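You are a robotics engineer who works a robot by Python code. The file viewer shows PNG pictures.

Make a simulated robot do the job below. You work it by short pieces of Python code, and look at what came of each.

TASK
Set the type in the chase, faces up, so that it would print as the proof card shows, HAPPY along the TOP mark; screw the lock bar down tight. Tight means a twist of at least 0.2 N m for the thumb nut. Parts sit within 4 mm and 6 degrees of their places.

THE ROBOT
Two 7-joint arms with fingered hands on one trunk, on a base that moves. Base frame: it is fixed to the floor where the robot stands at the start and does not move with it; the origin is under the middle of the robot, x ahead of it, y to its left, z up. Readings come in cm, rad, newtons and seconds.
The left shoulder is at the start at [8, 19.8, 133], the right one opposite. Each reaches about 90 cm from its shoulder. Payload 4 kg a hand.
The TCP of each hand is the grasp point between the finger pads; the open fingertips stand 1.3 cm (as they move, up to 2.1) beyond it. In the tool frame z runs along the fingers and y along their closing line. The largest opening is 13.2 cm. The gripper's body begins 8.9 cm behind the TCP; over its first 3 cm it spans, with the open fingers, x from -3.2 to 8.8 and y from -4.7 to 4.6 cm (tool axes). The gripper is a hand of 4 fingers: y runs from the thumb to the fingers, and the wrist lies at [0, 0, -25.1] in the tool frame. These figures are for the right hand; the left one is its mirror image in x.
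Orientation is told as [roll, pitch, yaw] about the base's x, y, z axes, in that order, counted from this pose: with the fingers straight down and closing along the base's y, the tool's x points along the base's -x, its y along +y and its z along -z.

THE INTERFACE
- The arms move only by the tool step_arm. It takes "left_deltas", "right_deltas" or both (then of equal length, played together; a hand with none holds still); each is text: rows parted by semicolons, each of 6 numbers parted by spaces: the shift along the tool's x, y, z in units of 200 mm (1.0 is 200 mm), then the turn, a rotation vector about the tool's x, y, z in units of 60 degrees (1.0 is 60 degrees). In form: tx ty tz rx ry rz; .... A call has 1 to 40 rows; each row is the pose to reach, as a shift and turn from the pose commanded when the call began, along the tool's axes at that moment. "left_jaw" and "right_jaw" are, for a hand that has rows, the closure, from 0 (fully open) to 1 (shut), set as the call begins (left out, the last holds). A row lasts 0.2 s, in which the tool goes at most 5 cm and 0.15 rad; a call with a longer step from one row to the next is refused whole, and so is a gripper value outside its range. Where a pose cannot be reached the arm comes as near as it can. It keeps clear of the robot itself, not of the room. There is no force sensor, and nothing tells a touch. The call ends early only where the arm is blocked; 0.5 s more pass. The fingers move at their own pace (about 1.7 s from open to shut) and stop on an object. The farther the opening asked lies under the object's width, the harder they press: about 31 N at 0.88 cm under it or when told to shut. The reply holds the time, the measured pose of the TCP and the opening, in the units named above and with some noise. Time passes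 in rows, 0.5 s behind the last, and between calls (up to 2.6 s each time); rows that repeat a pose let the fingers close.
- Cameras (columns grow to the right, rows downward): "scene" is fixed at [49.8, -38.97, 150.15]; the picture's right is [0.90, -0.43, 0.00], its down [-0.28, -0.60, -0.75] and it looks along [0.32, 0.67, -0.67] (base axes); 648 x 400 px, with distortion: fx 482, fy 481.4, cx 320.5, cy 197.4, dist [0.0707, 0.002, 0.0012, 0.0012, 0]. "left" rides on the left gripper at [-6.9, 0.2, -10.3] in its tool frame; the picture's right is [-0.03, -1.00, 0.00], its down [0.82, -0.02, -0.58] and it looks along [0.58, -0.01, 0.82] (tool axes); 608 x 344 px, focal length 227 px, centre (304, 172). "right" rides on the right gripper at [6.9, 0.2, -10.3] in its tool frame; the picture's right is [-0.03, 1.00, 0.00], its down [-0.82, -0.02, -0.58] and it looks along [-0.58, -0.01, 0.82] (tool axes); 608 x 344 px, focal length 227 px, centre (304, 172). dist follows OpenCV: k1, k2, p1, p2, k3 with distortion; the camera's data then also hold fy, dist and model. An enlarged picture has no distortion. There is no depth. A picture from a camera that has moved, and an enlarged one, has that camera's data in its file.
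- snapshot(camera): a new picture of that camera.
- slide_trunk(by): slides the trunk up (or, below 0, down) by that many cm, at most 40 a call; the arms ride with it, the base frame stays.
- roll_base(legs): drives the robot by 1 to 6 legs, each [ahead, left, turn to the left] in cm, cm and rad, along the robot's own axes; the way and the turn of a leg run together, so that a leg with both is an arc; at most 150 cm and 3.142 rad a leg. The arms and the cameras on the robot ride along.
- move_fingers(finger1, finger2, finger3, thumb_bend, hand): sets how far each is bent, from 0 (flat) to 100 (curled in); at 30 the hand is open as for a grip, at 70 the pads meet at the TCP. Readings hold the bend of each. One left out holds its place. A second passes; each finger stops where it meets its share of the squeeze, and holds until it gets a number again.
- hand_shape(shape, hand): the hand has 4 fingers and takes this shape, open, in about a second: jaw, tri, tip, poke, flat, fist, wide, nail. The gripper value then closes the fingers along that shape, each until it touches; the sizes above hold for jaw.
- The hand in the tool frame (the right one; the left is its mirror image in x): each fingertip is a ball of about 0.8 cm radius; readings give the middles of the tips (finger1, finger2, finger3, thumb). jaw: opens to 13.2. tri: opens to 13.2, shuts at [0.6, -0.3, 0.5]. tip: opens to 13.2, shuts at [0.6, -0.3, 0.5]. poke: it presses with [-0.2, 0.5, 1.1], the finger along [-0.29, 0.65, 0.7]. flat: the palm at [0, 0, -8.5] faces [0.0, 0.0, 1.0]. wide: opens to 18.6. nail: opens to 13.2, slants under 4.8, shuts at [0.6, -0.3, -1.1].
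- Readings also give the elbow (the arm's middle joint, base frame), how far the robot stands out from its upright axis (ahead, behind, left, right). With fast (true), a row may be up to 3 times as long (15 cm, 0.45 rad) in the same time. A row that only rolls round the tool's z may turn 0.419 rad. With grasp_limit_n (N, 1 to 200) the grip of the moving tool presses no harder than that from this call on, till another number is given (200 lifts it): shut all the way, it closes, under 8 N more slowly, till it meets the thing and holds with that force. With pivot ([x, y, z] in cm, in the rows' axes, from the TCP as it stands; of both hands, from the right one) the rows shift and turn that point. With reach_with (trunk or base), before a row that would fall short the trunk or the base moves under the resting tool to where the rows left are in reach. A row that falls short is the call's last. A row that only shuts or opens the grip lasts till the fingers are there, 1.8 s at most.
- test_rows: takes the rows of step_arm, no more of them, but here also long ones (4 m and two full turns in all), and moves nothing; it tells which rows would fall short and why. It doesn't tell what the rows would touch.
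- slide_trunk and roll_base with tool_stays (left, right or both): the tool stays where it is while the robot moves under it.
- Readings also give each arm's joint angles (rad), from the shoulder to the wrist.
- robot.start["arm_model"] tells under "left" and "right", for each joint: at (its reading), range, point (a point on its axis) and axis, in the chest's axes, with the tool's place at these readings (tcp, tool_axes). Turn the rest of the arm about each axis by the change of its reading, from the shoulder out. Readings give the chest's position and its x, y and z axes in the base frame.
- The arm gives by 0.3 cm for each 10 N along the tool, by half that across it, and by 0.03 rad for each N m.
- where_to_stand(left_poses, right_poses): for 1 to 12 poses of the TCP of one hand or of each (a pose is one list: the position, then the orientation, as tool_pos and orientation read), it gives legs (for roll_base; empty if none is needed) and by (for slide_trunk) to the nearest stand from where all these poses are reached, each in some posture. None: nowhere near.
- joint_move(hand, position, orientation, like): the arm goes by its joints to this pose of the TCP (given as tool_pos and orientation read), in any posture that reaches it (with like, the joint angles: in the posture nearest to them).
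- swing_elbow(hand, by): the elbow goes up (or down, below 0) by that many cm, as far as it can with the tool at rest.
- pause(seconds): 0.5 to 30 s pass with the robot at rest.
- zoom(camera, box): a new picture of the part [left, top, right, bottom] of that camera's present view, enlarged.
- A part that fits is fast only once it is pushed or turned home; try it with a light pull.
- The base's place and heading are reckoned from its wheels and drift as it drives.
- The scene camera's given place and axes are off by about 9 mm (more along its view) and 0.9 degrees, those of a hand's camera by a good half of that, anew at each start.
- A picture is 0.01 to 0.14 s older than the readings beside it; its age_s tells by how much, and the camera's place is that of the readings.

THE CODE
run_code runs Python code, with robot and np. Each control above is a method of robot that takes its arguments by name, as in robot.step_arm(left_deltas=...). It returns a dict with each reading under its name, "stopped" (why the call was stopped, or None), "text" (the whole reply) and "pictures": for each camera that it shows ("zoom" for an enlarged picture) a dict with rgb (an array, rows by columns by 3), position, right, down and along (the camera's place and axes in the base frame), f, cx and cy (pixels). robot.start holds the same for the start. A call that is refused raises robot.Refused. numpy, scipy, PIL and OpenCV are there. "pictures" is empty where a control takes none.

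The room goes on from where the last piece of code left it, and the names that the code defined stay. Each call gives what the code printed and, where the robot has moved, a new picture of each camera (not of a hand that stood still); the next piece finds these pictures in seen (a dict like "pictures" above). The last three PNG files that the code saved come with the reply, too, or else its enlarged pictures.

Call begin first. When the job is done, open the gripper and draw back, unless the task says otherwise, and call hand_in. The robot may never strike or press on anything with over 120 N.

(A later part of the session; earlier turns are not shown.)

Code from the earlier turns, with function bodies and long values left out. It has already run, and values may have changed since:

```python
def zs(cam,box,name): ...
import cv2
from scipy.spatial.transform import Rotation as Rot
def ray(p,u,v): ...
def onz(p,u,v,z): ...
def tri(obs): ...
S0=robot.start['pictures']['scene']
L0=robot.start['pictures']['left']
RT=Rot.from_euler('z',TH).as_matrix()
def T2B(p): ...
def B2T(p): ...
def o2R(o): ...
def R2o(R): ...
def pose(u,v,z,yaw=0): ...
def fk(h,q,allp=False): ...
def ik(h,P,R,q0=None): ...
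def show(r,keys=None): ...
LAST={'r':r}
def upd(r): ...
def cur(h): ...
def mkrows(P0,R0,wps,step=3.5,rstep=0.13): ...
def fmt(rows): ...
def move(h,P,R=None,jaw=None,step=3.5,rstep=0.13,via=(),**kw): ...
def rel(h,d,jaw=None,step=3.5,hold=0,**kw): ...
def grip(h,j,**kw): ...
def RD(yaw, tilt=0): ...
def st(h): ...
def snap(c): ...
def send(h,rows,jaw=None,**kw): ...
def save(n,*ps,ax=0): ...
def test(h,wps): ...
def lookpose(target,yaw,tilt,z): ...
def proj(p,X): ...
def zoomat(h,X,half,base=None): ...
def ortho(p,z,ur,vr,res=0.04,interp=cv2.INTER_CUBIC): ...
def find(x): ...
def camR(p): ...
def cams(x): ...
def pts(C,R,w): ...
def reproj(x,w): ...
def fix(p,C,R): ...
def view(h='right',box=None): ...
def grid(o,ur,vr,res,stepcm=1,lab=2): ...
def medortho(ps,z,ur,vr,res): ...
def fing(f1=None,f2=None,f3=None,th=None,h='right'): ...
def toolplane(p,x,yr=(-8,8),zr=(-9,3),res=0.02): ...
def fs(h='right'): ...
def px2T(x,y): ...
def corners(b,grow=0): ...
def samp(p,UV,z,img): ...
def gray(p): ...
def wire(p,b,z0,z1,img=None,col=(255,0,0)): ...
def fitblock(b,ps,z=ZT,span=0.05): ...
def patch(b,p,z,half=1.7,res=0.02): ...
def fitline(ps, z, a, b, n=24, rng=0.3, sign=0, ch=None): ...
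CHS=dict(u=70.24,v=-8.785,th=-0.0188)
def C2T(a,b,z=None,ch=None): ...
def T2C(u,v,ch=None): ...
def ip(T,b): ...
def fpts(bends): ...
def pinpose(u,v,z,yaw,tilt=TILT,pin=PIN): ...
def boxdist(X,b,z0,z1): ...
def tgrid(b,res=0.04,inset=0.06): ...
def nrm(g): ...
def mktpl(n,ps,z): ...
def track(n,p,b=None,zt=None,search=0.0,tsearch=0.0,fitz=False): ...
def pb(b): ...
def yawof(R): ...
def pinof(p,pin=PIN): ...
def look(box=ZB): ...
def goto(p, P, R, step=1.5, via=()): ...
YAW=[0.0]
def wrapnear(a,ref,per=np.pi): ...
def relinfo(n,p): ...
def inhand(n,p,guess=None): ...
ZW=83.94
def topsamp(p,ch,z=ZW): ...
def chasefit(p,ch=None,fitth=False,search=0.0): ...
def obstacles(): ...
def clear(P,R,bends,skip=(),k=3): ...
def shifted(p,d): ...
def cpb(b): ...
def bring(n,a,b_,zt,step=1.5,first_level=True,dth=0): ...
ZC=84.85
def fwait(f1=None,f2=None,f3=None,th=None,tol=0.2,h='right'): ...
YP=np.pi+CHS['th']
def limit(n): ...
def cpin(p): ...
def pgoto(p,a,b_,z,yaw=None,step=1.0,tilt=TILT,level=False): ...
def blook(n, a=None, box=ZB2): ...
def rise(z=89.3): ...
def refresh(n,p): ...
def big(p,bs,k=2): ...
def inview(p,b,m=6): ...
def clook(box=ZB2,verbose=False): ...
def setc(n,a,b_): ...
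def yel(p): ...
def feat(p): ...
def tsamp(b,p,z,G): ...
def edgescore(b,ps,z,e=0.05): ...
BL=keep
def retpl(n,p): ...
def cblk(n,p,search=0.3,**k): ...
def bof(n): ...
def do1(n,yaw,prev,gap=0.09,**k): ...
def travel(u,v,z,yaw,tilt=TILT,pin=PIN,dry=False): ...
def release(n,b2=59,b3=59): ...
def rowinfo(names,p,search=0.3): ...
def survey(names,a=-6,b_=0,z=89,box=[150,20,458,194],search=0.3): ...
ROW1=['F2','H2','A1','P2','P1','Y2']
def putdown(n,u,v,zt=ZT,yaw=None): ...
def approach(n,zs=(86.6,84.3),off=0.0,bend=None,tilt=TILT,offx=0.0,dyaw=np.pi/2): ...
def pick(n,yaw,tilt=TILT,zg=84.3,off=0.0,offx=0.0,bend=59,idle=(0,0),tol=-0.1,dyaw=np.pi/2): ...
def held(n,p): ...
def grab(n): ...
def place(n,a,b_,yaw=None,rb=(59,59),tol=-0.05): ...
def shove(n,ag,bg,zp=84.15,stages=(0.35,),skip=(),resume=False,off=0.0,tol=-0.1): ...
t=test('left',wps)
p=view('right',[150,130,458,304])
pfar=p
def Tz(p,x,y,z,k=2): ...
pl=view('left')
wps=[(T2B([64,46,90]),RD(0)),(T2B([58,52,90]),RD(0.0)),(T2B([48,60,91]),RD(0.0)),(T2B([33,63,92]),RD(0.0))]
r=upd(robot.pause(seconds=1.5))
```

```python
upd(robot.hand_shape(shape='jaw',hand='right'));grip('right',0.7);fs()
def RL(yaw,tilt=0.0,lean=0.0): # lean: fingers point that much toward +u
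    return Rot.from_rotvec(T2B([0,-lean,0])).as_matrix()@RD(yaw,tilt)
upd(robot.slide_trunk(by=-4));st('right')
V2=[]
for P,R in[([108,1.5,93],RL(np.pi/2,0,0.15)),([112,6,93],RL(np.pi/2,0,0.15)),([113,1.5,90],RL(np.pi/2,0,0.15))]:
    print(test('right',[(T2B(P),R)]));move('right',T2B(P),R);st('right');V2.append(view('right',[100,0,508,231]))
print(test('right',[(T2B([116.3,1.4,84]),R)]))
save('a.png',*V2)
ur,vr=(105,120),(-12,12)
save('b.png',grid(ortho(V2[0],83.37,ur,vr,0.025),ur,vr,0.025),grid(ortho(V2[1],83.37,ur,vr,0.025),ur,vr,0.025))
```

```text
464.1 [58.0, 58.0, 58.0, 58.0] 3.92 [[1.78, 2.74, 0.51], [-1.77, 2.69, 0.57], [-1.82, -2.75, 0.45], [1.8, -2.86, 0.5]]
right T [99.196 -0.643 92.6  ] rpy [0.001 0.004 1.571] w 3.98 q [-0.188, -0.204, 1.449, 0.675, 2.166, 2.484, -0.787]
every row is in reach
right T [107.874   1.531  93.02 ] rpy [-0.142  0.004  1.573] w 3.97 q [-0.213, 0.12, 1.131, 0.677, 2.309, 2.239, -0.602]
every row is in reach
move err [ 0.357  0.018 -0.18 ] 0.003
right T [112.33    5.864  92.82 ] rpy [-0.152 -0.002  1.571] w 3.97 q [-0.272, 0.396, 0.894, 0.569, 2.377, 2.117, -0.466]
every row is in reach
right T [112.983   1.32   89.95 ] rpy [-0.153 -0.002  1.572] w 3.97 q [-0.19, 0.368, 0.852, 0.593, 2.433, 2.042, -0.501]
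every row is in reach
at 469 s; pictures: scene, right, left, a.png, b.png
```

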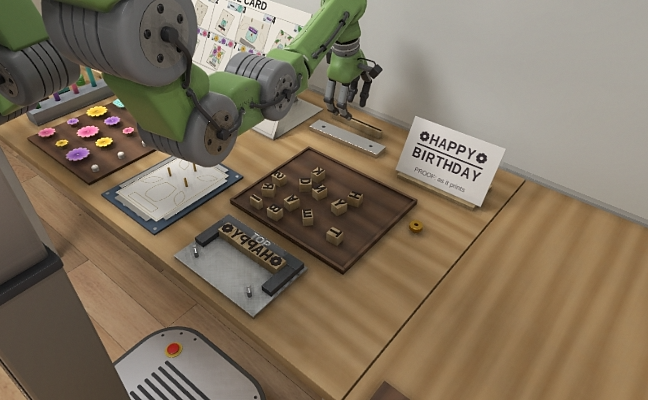

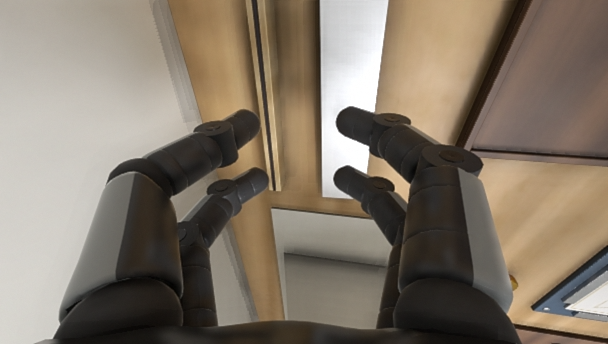

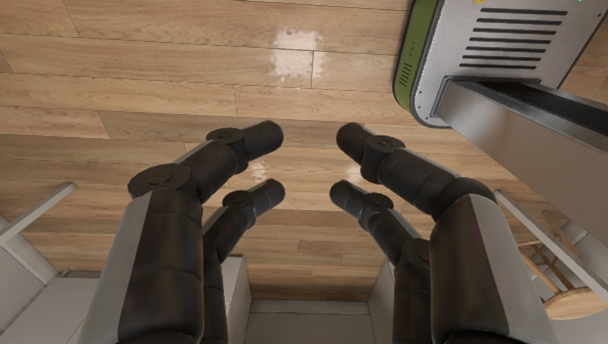

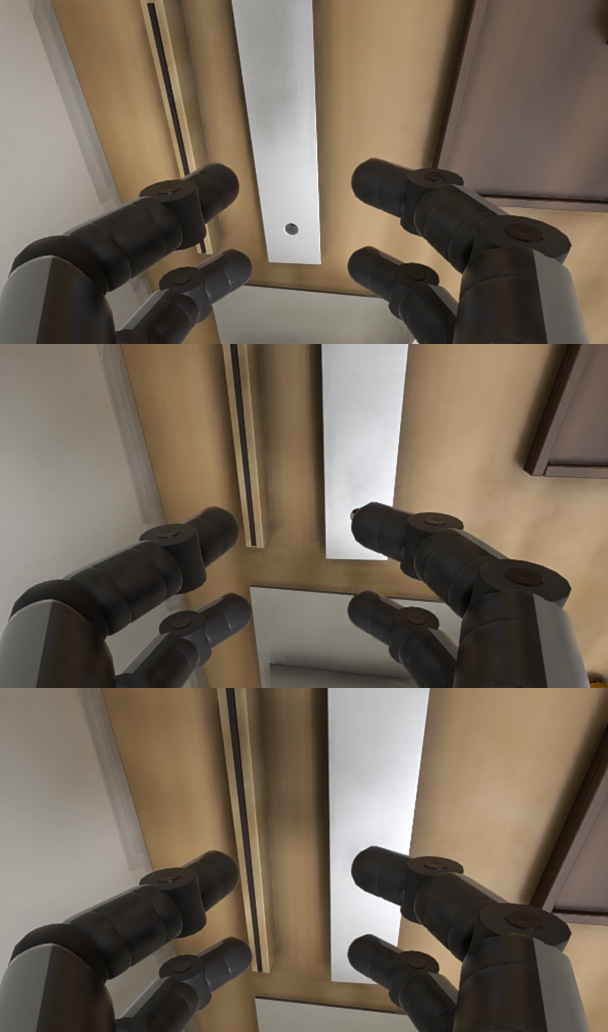

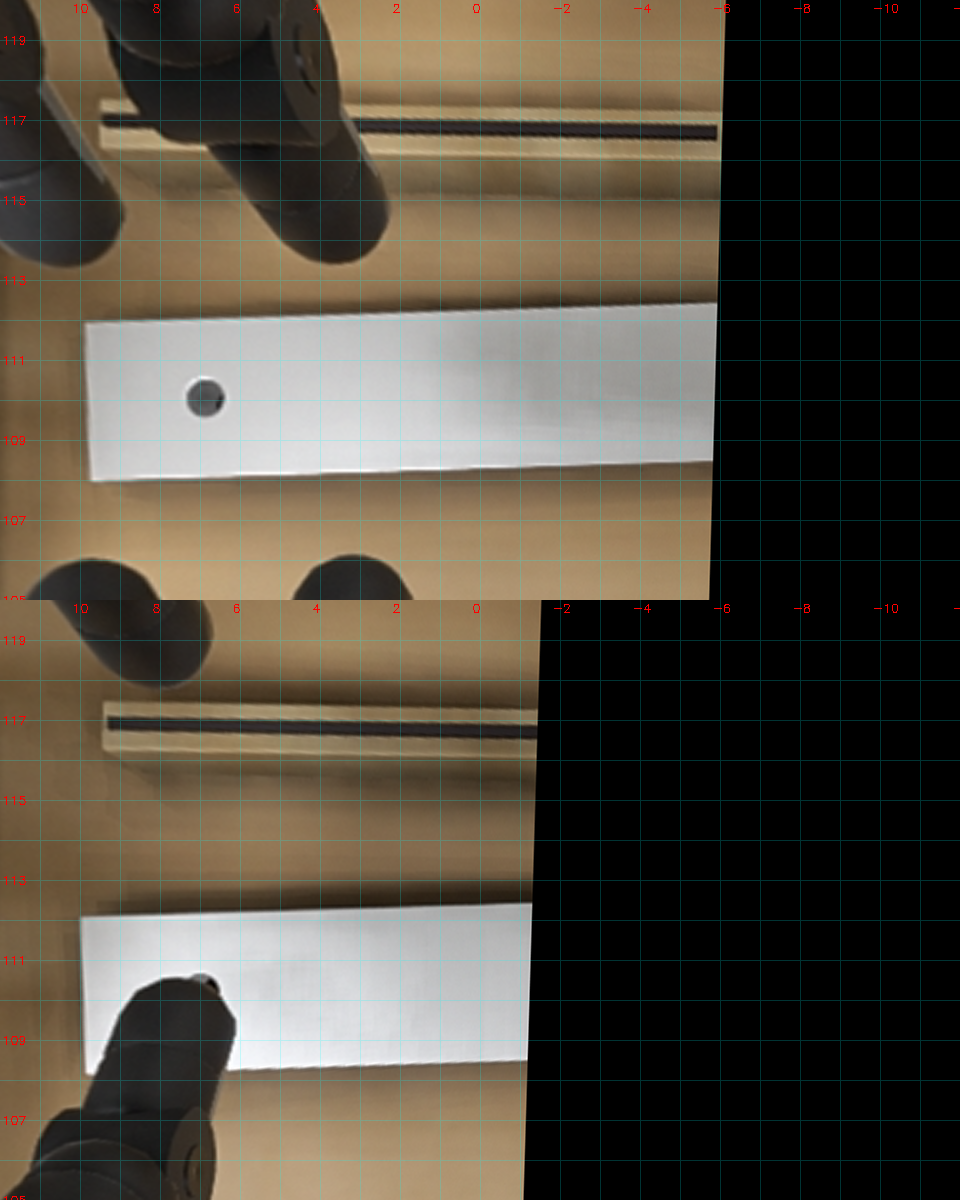

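```python
ZTAB=82.17
def rulefit(p,u0,v0,th,zt,s0,s1,send_=7.5):
    # black line of the rule: centre line from s0 to s1 along its length, and the +s end
    e=np.array([-np.sin(th),np.cos(th)]);nn=np.array([np.cos(th),np.sin(th)]);ss=np.arange(s0,s1,0.15);o=np.arange(-0.6,0.6,0.01)
    UV=(np.array([u0,v0])+ss[:,None,None]*e+o[None,:,None]*nn).reshape(-1,2)
    g,ok=samp(p,UV,zt+0.1,feat(p));g=g.reshape(len(ss),-1);ok=ok.reshape(g.shape).all(1)
    k=np.zeros(len(o));K=np.r_[np.ones(16),np.zeros(6),-np.ones(32),np.zeros(6),np.ones(16)]
    gp=np.pad(g,((0,0),(38,37)),mode='edge');cc=np.array([np.correlate(r_,K,'valid') for r_ in gp]);off=o[cc.argmax(1)];w=cc.max(1)*ok;w=(w>0.6*np.percentile(w,80))*1.0
    c=np.polyfit(ss,off,1,w=w+1e-6)
    for _ in range(3):c=np.polyfit(ss,off,1,w=(w+1e-6)/(0.02+np.abs(np.polyval(c,ss)-off)))
    ctr=np.array([u0,v0])+nn*c[1];th2=th-np.arctan(c[0]);e=np.array([-np.sin(th2),np.cos(th2)])
    return ctr,th2,int(w.sum())
for p in V2:
    print(rulefit(p,116.3,1.4,-0.02,84.25,-6,7))
ur,vr=(114.5,118),(-8,11)
save('a.png',*[grid(ortho(p,84.25,ur,vr,0.015),ur,vr,0.015,lab=1) for p in [pfar]+V2])
```

```text
(array([116.309,   1.4  ]), np.float64(-0.02074083601151613), 52)
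(array([116.432,   1.397]), np.float64(-0.02132067720309647), 65)
(array([116.315,   1.4  ]), np.float64(-0.020836098835803958), 87)
at 469 s; pictures: a.png
```

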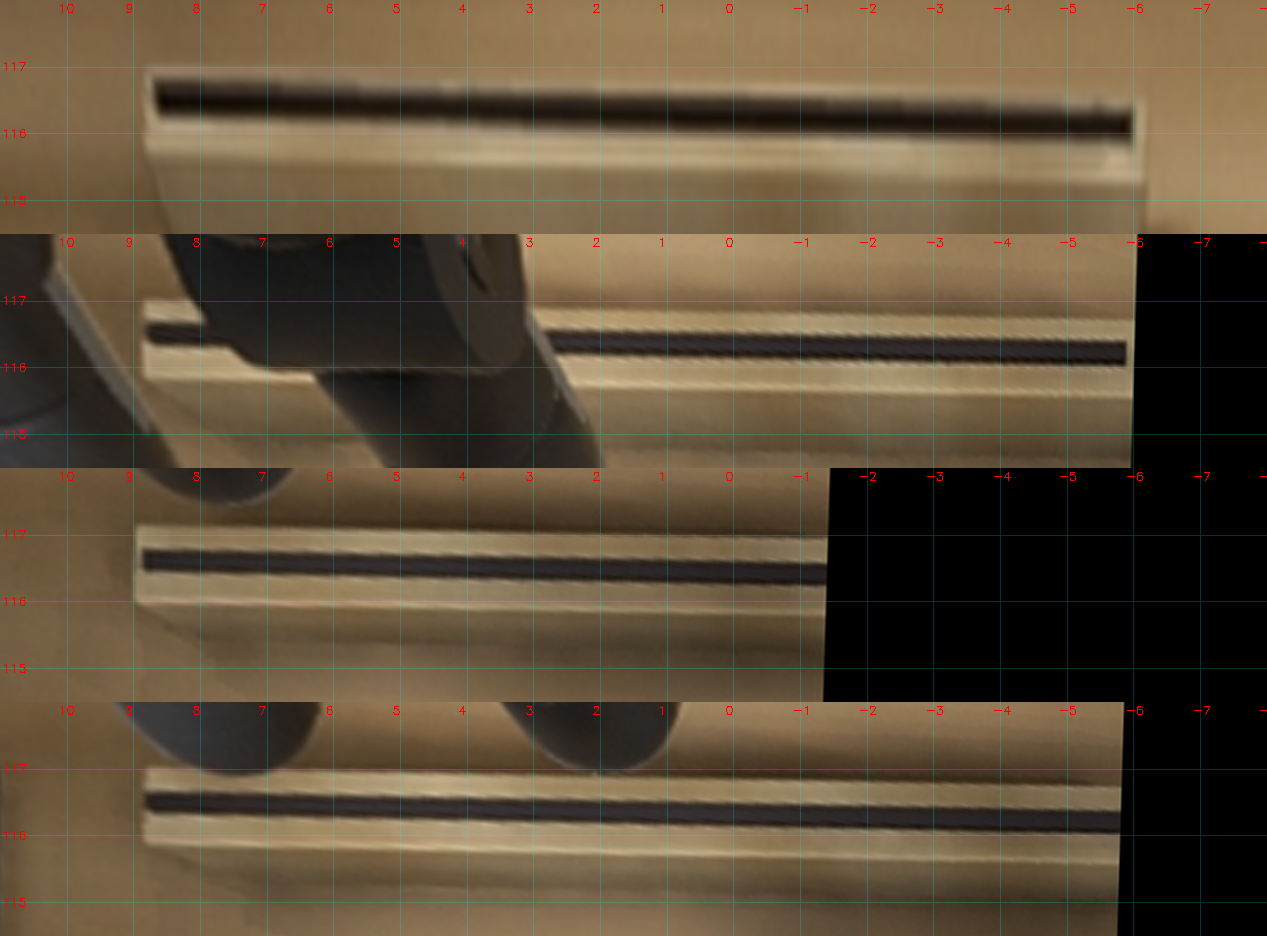

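```python
MID=np.array([0,0,0.5])
def midpose(u,v,z,R):return T2B([u,v,z])-R@MID,R
RU=dict(u=116.32,v=1.35,th=-0.021)
Rr=RL(np.pi/2+RU['th'],0,0.15)
grip('right',0.8)
p=view('right',[100,0,508,231]);goto(p,*midpose(RU['u'],RU['v'],88,Rr),step=2)
for z in[85.6,83.8]:
    p=view('right',[100,0,508,231]);c,th,k=rulefit(p,RU['u'],RU['v'],RU['th'],84.25,-6,0);print(c,th,k,pinof(p,MID))
    goto(p,*midpose(c[0],RU['v'],z,Rr),step=1)
p0=view('right');c,th,k=rulefit(p0,RU['u'],RU['v'],RU['th'],84.25,-6,0);print(c,th,k,pinof(p0,MID));fs()
save('a.png',p0);save('b.png',view('scene',[295,75,403,162]))
```

```text
[116.331   1.35 ] -0.021175854342518383 40 [116.311   1.49   87.881]
[116.52    1.346] -0.021232667810391685 40 [116.446   1.341  85.766]
[116.375   1.349] -0.019628492370908843 40 [116.467   1.218  84.001]
473.1 [62.0, 62.0, 62.0, 62.0] 2.65 [[1.84, 2.15, 0.45], [-1.75, 2.09, 0.56], [-1.81, -2.02, 0.49], [1.88, -2.14, 0.56]]
at 473 s; pictures: scene, right, a.png, b.png
```

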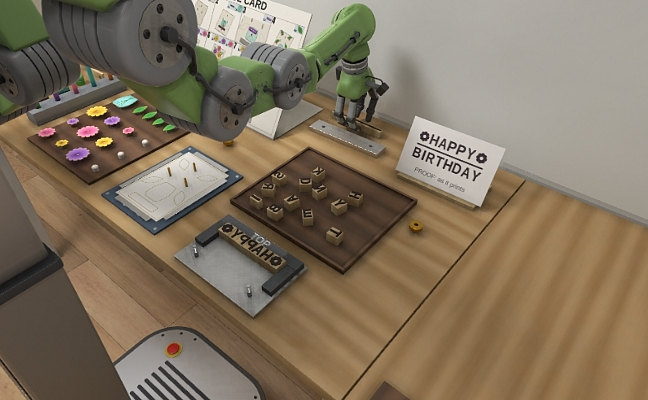

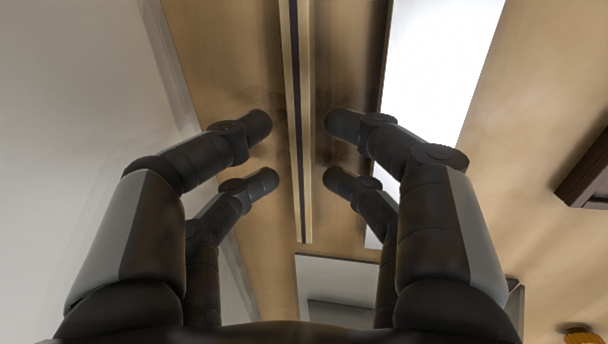

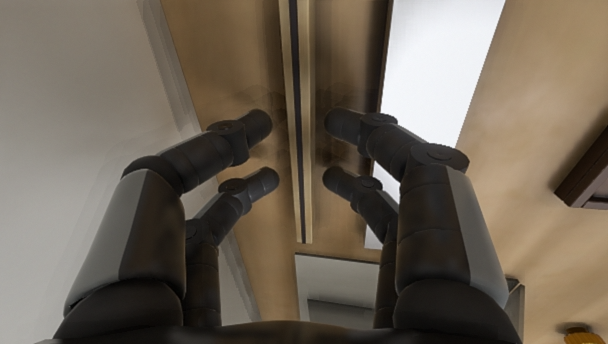

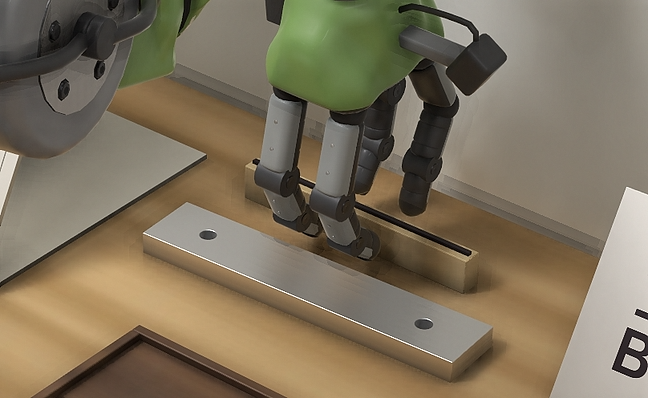

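```python
rel('right',T2B([-0.08,0,-0.35]));p0=view('right');print(pinof(p0,MID))
r=grip('right',1.0,grasp_limit_n=14);upd(robot.pause(seconds=0.6));fs()
p1=view('right');print(pinof(p1,MID))
rel('right',[0,0,2],step=0.7);p2=view('right');fs()
save('a.png',p1,p2);save('b.png',view('scene',[295,75,403,162]))
```

```text
[116.494   1.441  83.555]
475.5 [69.0, 68.0, 68.0, 66.0] 1.03 [[1.72, 1.17, 0.56], [-1.74, 1.07, 0.51], [-1.77, -1.09, 0.45], [1.83, -1.25, 0.4]]
[116.496   1.457  83.568]
476.5 [69.0, 68.0, 68.0, 66.0] 1.03 [[1.72, 1.17, 0.56], [-1.74, 1.07, 0.51], [-1.77, -1.09, 0.45], [1.83, -1.25, 0.4]]
at 477 s; pictures: scene, right, a.png, b.png
```

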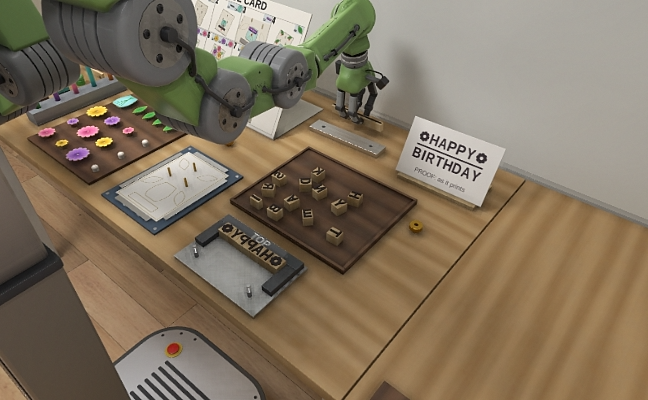

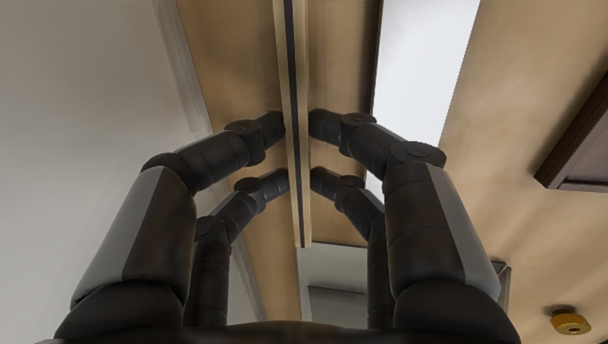

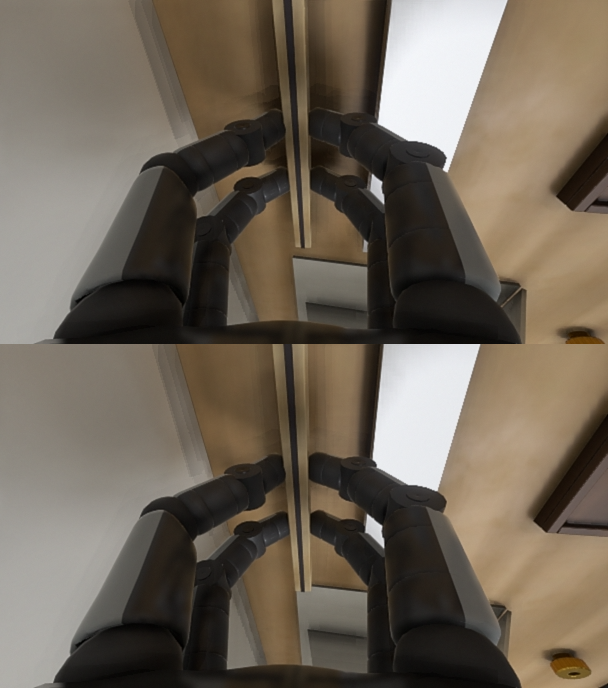

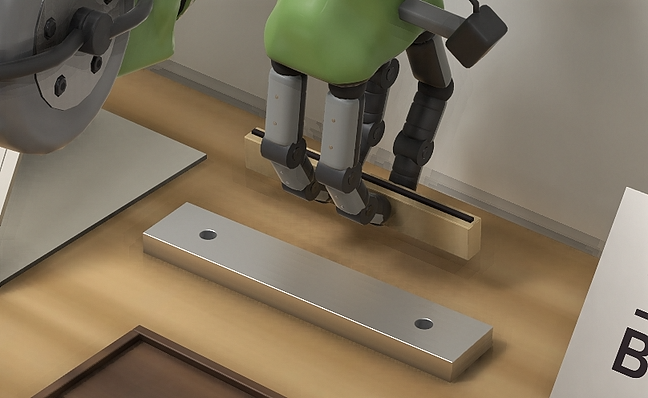

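```python
pr0=view('right',[228,150,380,236+20]);
move('right',T2B([116,1.4,91]),Rr,step=2);move('right',T2B([98,-3,91.5]),Rr,step=3)
r=upd(robot.roll_base(legs=[[-18,-5,0]]));r=upd(robot.pause(seconds=1.5));print(r['stopped'],r['robot x, y, heading'],B2T(r['chest position']));st('right')
Rc=RL(np.pi/2+CHS['th'],0,0.15)
P,R=midpose(*C2T(-7.0,0),89,Rc);print(test('right',[(P,R),(P-[0,0,5],R)]))
move('right',P,R,step=3);st('right');YAW[0]=np.pi/2
p=view('right');pr1=view('right',[228,150,380,236+20])
save('a.png',pr0,pr1)
```

```text
None [25.16, 18.6, 0.436] [ 30.535   6.1   129.7  ]
right T [80.252 -8.144 91.55 ] rpy [-0.143 -0.006  1.547] w 1.03 q [-0.15, -0.401, 1.349, 1.038, 2.258, 2.337, -0.702]
every row is in reach
right T [63.194 -8.508 89.52 ] rpy [-0.152 -0.008  1.548] w 1.03 q [-0.244, -1.049, 1.257, 1.801, 2.22, 2.367, -0.635]
at 484 s; pictures: scene, right, left, a.png
```

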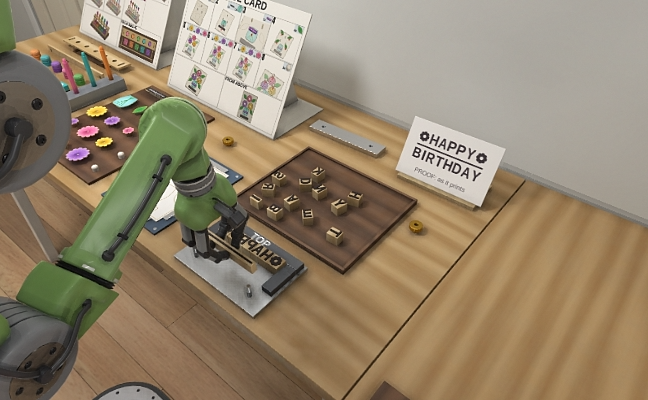

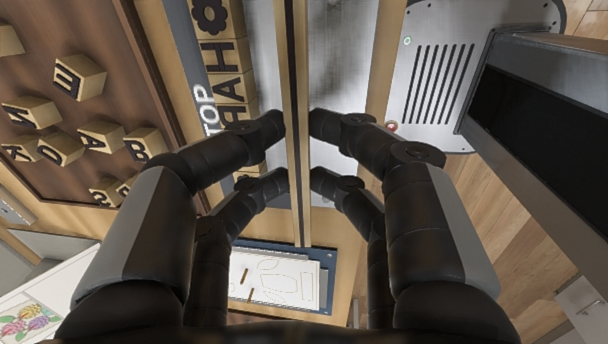

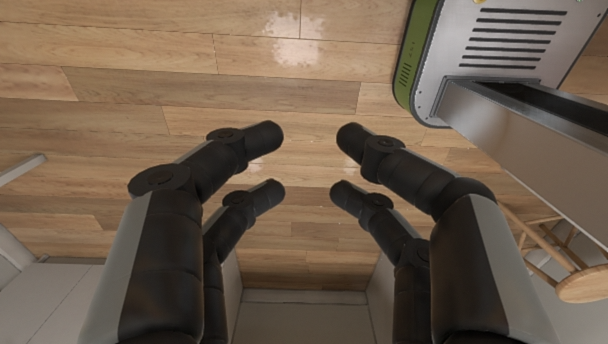

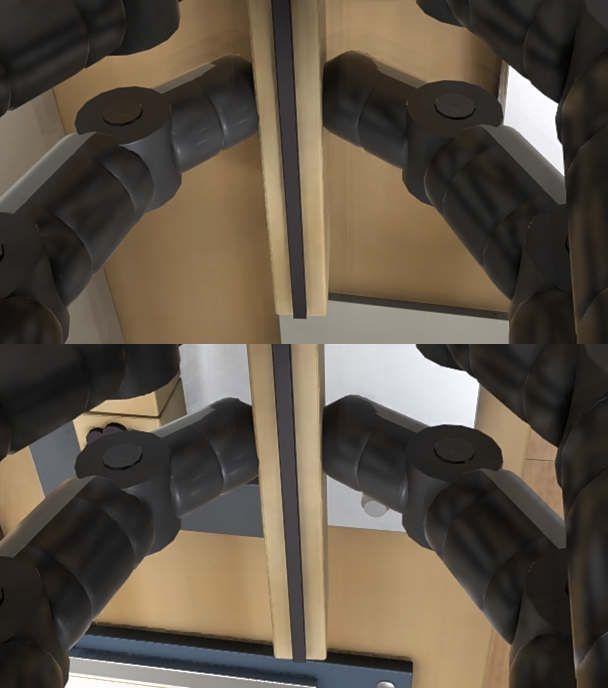

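```python
def reloc(p,names,search=0.6):
    ds=[]
    for m in names:
        if inview(p,BL[m]):
            b=track(m,p,search=search);print(' ',m,round(b['sc'],2),round(b['u']-BL[m]['u'],2),round(b['v']-BL[m]['v'],2),round(np.degrees(b['th']-BL[m]['th']),1))
            if b['sc']>0.85:ds.append([b['u']-BL[m]['u'],b['v']-BL[m]['v']])
    return np.mean(ds,0)
def shiftall(d):
    for b in BL.values():b['u']+=d[0];b['v']+=d[1]
    CHS['u']+=d[0];CHS['v']+=d[1]
BOXR=[130,0,358,129]
p=look(BOXR);d=reloc(p,['F2','H2','A1']);print(d);shiftall(d)
# rule in the tool frame, from the picture at the pick
c,th,k=rulefit(p1,RU['u'],RU['v'],RU['th'],84.25,-5,0);print(c,th,k)
pe=onz(p1,304,246.5,84.25);print('end',B2T(pe))
RUL=p1['R'].T@(T2B([c[0],RU['v']+0.03,84.25])-p1['P']);print(RUL)
def rulenow(p):
    q=B2T(p['P']+p['R']@RUL);c,th,k=rulefit(p,q[0],q[1],yawof(p['R'])-np.pi/2,q[2],-5,0);return np.r_[T2C(*c),q[2]],np.degrees(th-CHS['th']),k
REF=['F2','H2','A1']
def rlook():
    p=look(BOXR);ds=[]
    for m in REF:
        if inview(p,BL[m]):
            b=track(m,p,search=0.3)
            if b['sc']>0.85:ds.append([BL[m]['u']-b['u'],BL[m]['v']-b['v'],0])
    d=np.mean(ds,0) if ds else np.zeros(3);print('  fix',len(ds),d);return shifted(p,T2B(d))
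for z in[87.8,86.0]:
    p=rlook();q,r_,k=rulenow(p);print(q,r_,k)
    dd=T2B(C2T(-7.1,0,z)-C2T(*q));Rz=Rot.from_euler('z',-np.radians(r_)).as_matrix()
    goto(p,p['P']+dd,Rz@p['R'],step=1,via=[(p['P']+dd*[1,1,0],Rz@p['R'])])
p=rlook();print(rulenow(p));save('a.png',p,view('right',[228,170,380,256]));save('b.png',view('scene',[170,205,310,320]))
```

```text
H2 0.94 0.06 -0.15 -0.2
  A1 0.97 0.06 -0.14 -0.7
[ 0.056 -0.148]
[116.459   1.347] -0.013174681495702719 34
end [116.489   8.745  84.25 ]
[ 0.076 -0.069 -0.179]
  fix 2 [0.001 0.    0.   ]
[-7.082  0.125 89.907] 0.002259154544791849 21
  fix 2 [0.178 0.06  0.   ]
[-6.891  0.058 87.485] 0.2512458069408035 21
  fix 1 [0.135 0.001 0.   ]
(array([-7.254, -0.051, 86.172]), np.float64(0.38024314623977695), 21)
at 487 s; pictures: scene, right, a.png, b.png
```

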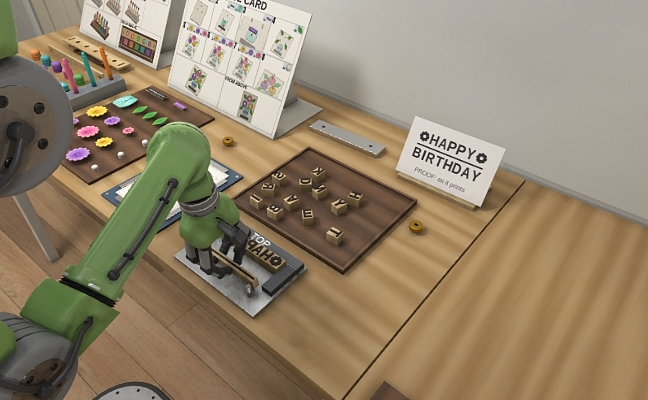

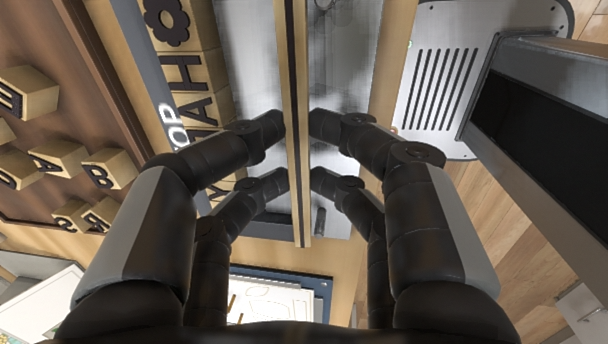

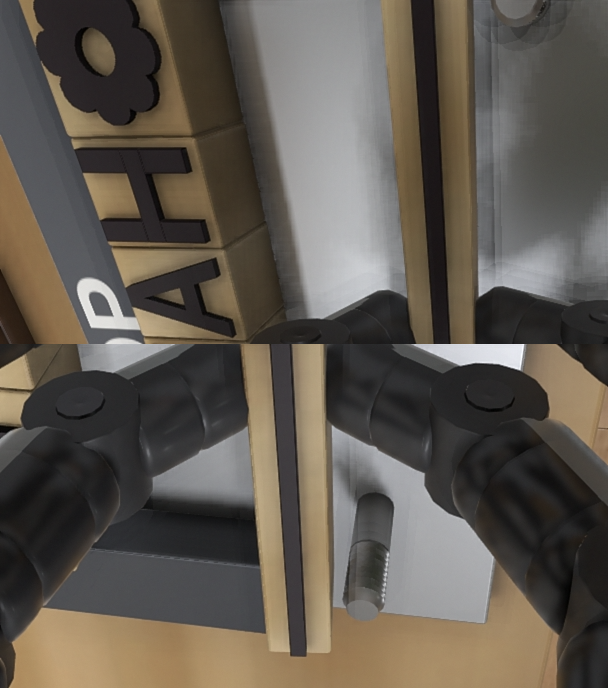

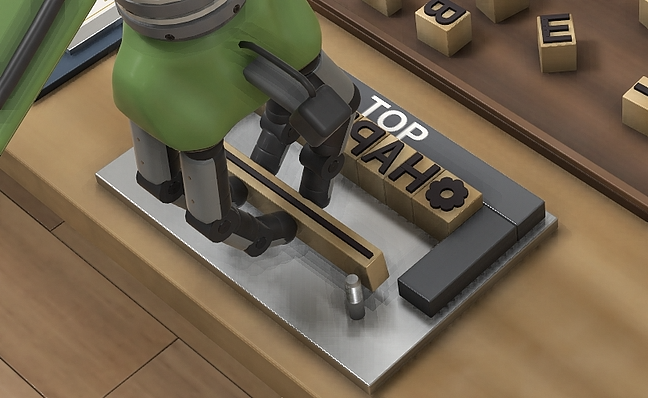

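```python
def rgo(a,b_,z,step=0.5):
    p=rlook();q,r_,k=rulenow(p);print('rule',q,round(r_,2),k)
    dd=T2B(C2T(a,b_,z)-C2T(*q));Rz=Rot.from_euler('z',-np.radians(r_)).as_matrix()
    goto(p,p['P']+dd,Rz@p['R'],step=step)
rgo(-7.05,0,85.1)
p=rlook();print(rulenow(p))
def cortho(p,z,ar,br,res=0.01,gridon=True):
    a=np.arange(ar[1],ar[0],-res);b_=np.arange(br[1],br[0],-res);B_,A=np.meshgrid(b_,a)
    X=np.c_[C2T(A.ravel(),B_.ravel()).T,np.full(A.size,z)]@RT.T;uv=proj(p,X).reshape(A.shape+(2,)).astype(np.float32)-0.5
    o=cv2.remap(p['rgb'],uv[...,0],uv[...,1],cv2.INTER_CUBIC);return grid(o,ar,br,res,stepcm=0.5,lab=1) if gridon else o
pe_=view('right',[228,170,380,256]);pe_=shifted(pe_,p['position']-look(BOXR)['position'])
save('a.png',np.hstack([cortho(pe_,ZW,(-9,-4),(5.5,10.5)),cortho(pe_,rulenow(p)[0][2],(-9,-4),(5.5,10.5))]))
save('b.png',view('scene',[230,255,290,310]))
```

```text
fix 1 [0.135 0.001 0.   ]
rule [-7.254 -0.05  86.172] 0.38 21
  fix 1 [ 0.138 -0.139  0.   ]
(array([-7.018,  0.056, 85.005]), np.float64(0.17794377942806708), 21)
at 488 s; pictures: scene, right, a.png, b.png
```

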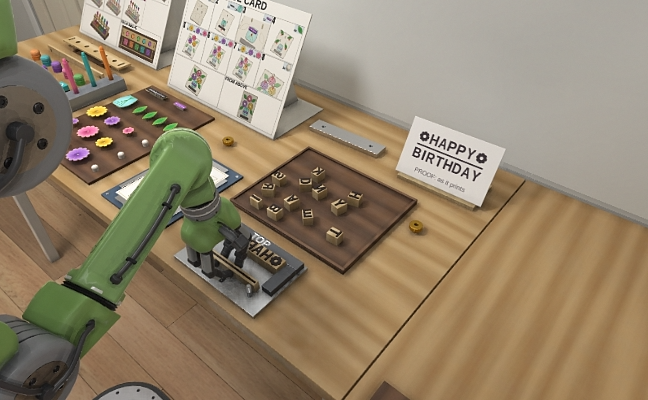

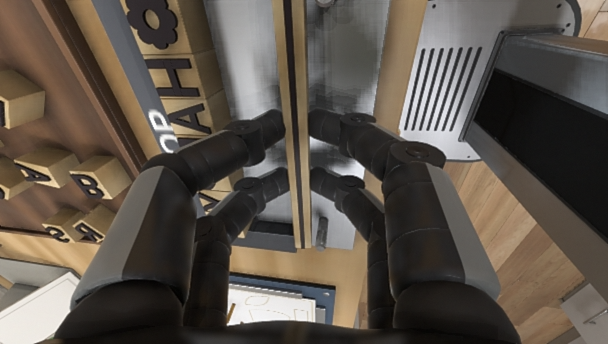

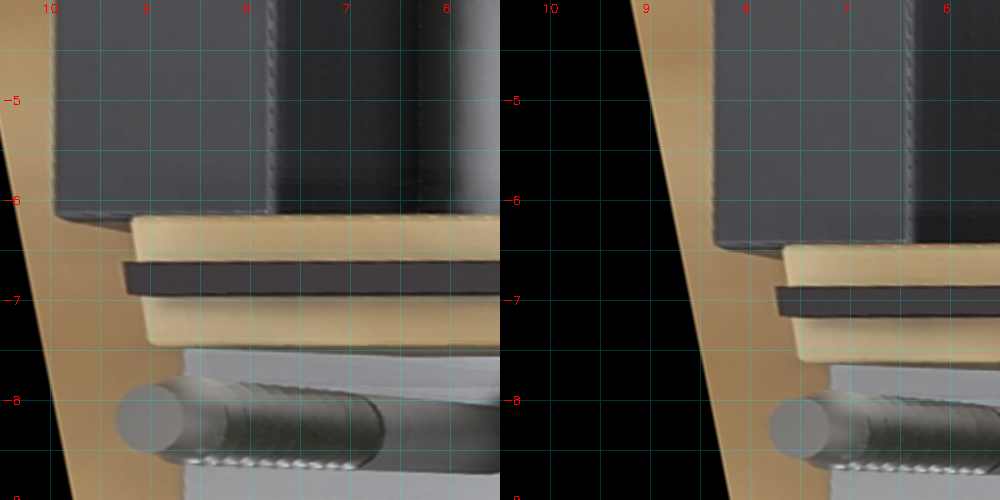

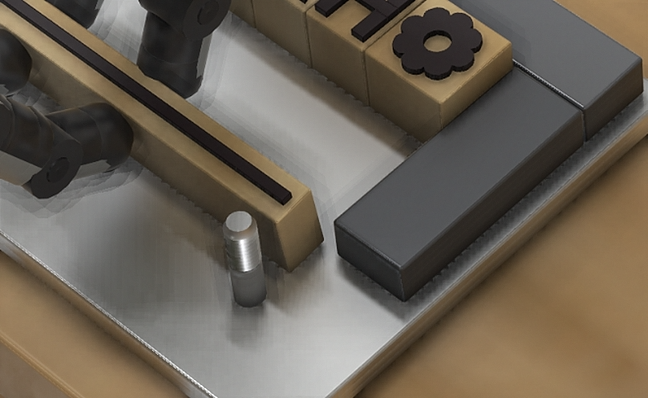

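```python
p=rlook();q,r_,k=rulenow(p)
c=p['P']+p['R']@MID;Rx=Rot.from_rotvec(T2B([0,0.085,0])).as_matrix()
goto(p,c+Rx@(p['P']-c)+T2B([-0.05,-0.08,0.08]),Rx@p['R'])
p=rlook();q,r_,k=rulenow(p);print(q,r_)
pe_=view('right',[228,170,380,256]);pe_=shifted(pe_,p['position']-look(BOXR)['position'])
save('a.png',np.hstack([cortho(pe_,ZW,(-9,-4),(5.5,10.5)),cortho(pe_,q[2],(-9,-4),(5.5,10.5))]))
for a in[-6.3,-6.1,-5.9]:
    dd=T2B(C2T(a,0,84.85)-C2T(*q));print(a,clear(p['P']+dd,p['R'],(64.5,)*4))
```

```text
fix 1 [ 0.138 -0.139  0.   ]
  fix 0 [0. 0. 0.]
[-7.078  0.071 84.994] -0.4260111488897971
-6.3 [('P1', 0.14), ('A1', 0.18), ('P2', 0.35)]
-6.1 [('P1', -0.0), ('A1', 0.05), ('P2', 0.23)]
-5.9 [('P1', -0.14), ('A1', -0.1), ('P2', 0.11)]
at 489 s; pictures: scene, right, a.png
```

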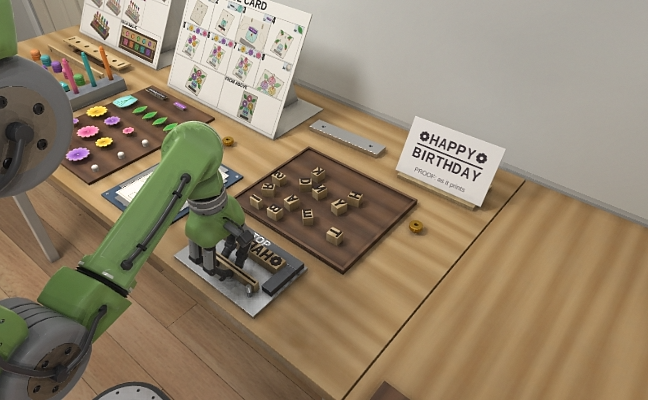

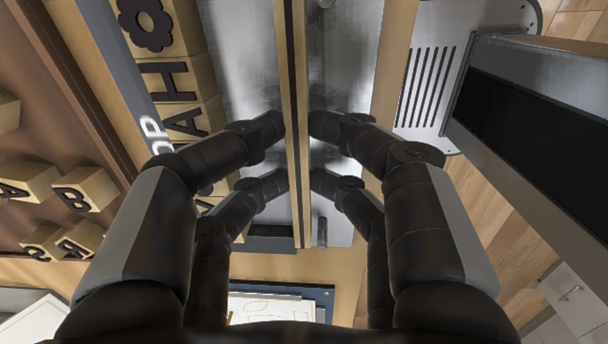

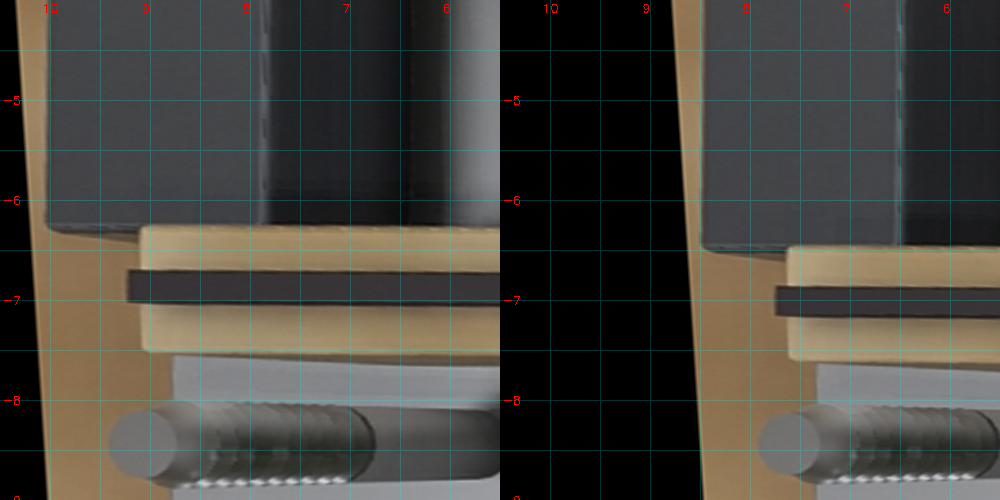

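```python
rel('right',T2B([0.75,0.0,0]),step=0.25)
p=look(BOXR);print(rulenow(p));s0=view('scene',[230,255,290,310])
rel('right',[0,0,-0.25],step=0.15)
p=look(BOXR);print(rulenow(p));s1=view('scene',[230,255,290,310])
r=grip('right',0.85,grasp_limit_n=200);upd(robot.pause(seconds=0.6));fs()
p1_=view('right')
save('a.png',s0,s1);save('b.png',p1_)
```

```text
(array([-6.55 ,  0.104, 85.067]), np.float64(3.2829568082559772), 21)
(array([-6.544,  0.101, 85.024]), np.float64(3.3203875098924818), 21)
492.6 [65.0, 64.0, 64.0, 64.0] 1.99 [[1.81, 1.71, 0.52], [-1.87, 1.86, 0.44], [-1.75, -1.78, 0.52], [1.78, -1.8, 0.45]]
at 493 s; pictures: scene, right, a.png, b.png
```

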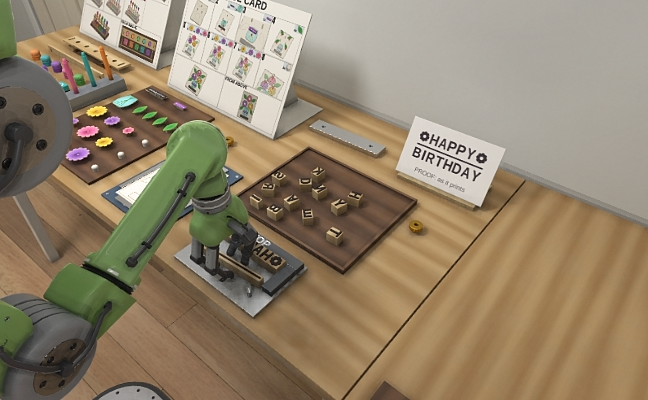

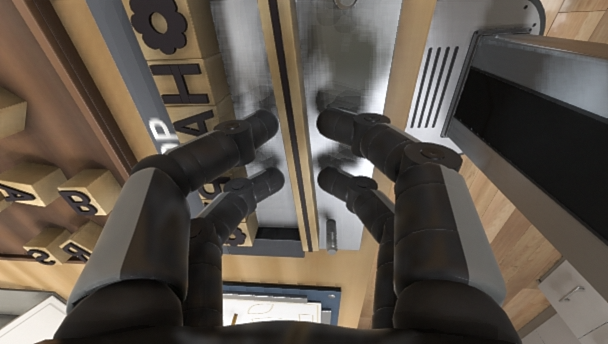

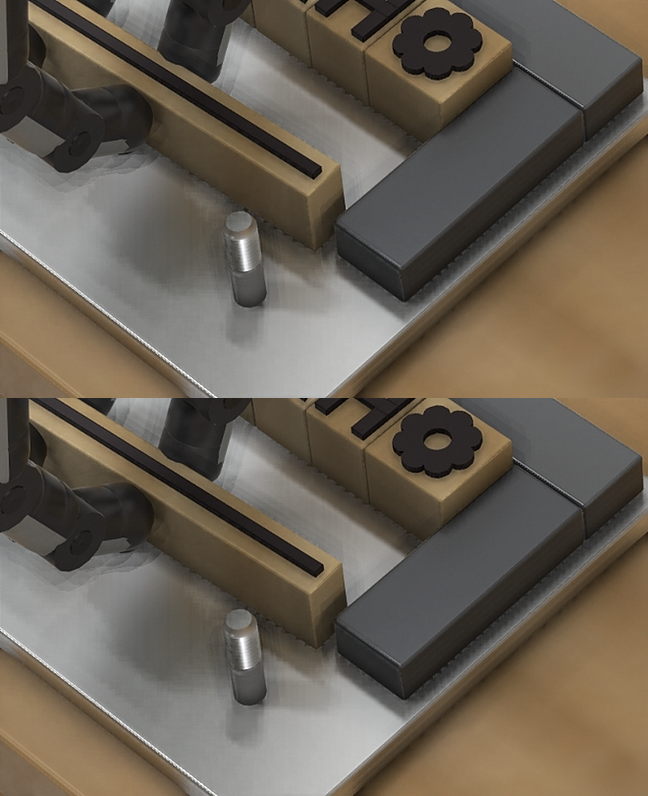

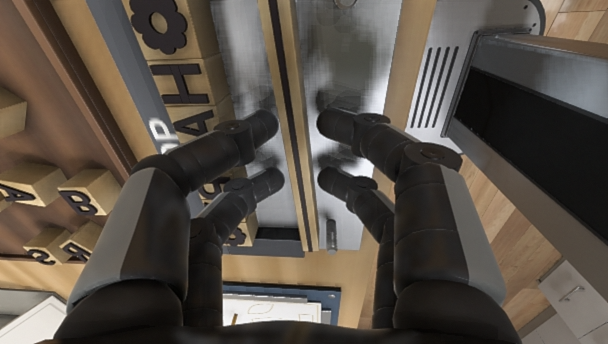

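```python
rel('right',[0,0,4.5],step=1.0)
YAW[0]=np.pi/2+CHS['th']
fwait(0,71,71,0)
REF=list(ROW1)
travel(*C2T(-8,0),90,YP)
p=look([130,10,478,207]);w=dict(p,f=226.9,cx=304.,cy=172.);pt=zoomat('right',T2B(C2T(1.1,0,ZW)),90,base=w);print(chasefit(pt,fitth=True),CHS)
p=clook([130,10,478,207],True);rowinfo(ROW1,p)
c,th,k=rulefit(p,*C2T(-6.5,0),0.04,ZC,-7,7);print(T2C(*c),np.degrees(th-CHS['th']),k)
save('a.png',cortho(p,ZC,(-9.5,1),(-9.5,9.5),0.015))
```

```text
(array([70.202, -8.862, 83.885, -0.015]), np.float64(0.9699616664188181)) {'u': np.float64(70.29615193660305), 'v': np.float64(-8.933347210982756), 'th': -0.0188}
  pose fix top [ 0.09  -0.076  0.072] 0.97
  F2 a -1.27 b -6.44 rot 0.4 zt 84.85 sc 0.99
  H2 a -1.29 b -4.17 rot 0.2 zt 84.85 sc 0.94
  A1 a -1.34 b -2.17 rot 0.4 zt 84.85 sc 0.97
  P2 a -1.33 b -0.20 rot 1.1 zt 84.85 sc 0.97
  P1 a -1.30 b 1.80 rot 0.8 zt 84.85 sc 0.96
  Y2 a -1.29 b 3.84 rot -0.3 zt 84.85 sc 0.96
  F1 a -1.31 b 6.23 rot 0.7 zt 84.85 sc 0.98
[-6.325  0.01 ] 4.453148333331944 94
at 499 s; pictures: scene, right, a.png
```

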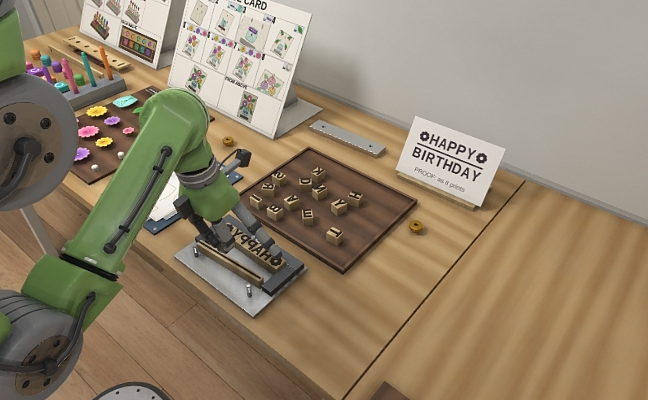

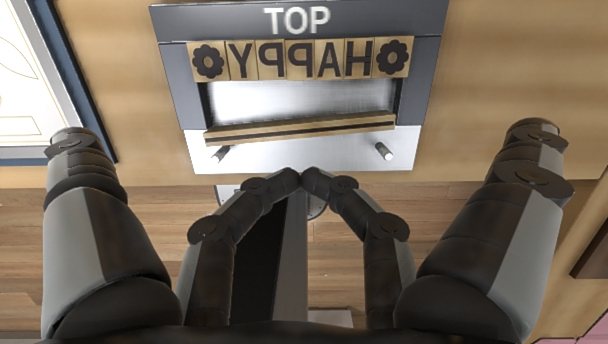

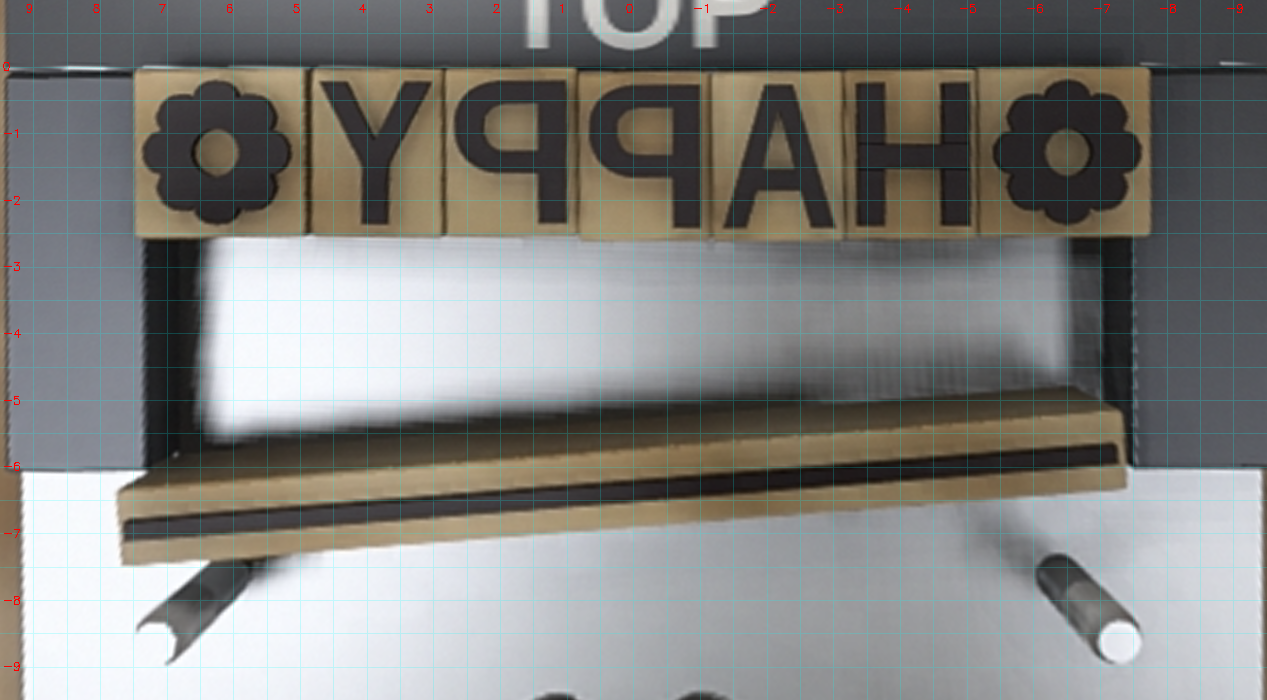

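```python
WL,WR=7.63,-7.77
rot=np.radians(4.45);Rg=RD(np.pi/2+CHS['th']+rot,0)
P,R=midpose(*C2T(-6.33,0.15),84.4,Rg);print(clear(P,R,(64.5,)*4))
upd(robot.hand_shape(shape='jaw',hand='right'));grip('right',0.84);fs()
travel(*C2T(-6.33,0.15),89,np.pi/2+CHS['th']+rot,0,pin=MID)
def rfit(p,a,rot):
    c,th,k=rulefit(p,*C2T(a,0),CHS['th']+rot,ZC,-5.5,-2.5);return T2C(*c)[0],np.degrees(th-CHS['th']),k
for z in[86.2,84.4]:
    p=look(BOXR);q=cpin(p);m=pinof(p,MID);print(T2C(*m[:2]),m[2],rfit(p,-6.33,rot))
    a=rfit(p,-6.33,rot)[0]
    P,R=midpose(*C2T(a,0.15),z,Rg);goto(p,P,R,step=0.8,via=[(P+[0,0,m[2]-z],R)])
p=look(BOXR);m=pinof(p,MID);print(T2C(*m[:2]),m[2],rfit(p,-6.33,rot));fs()
save('a.png',view('right'))
```

```text
[('A1', 0.04), ('P2', 0.08), ('P1', 0.24)]
502.2 [67.0, 67.0, 67.0, 63.0] 2.05 [[1.78, 1.4, 0.38], [-1.79, 1.54, 0.43], [-1.75, -1.4, 0.34], [1.8, -1.75, 0.32]]
[-6.287  0.179] 88.91531224640143 (np.float64(-6.37662714007743), np.float64(4.3907915895847855), 20)
[-6.28   0.178] 86.3452246760962 (np.float64(-6.238628563919671), np.float64(4.1963154352661), 20)
[-6.31   0.288] 84.2375107600367 (np.float64(-6.339929067819663), np.float64(4.3057049353163945), 20)
507.7 [64.0, 64.0, 64.0, 64.0] 2.15 [[1.78, 1.91, 0.58], [-1.83, 1.91, 0.51], [-1.76, -1.8, 0.51], [1.88, -1.96, 0.44]]
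at 508 s; pictures: scene, right, a.png
```

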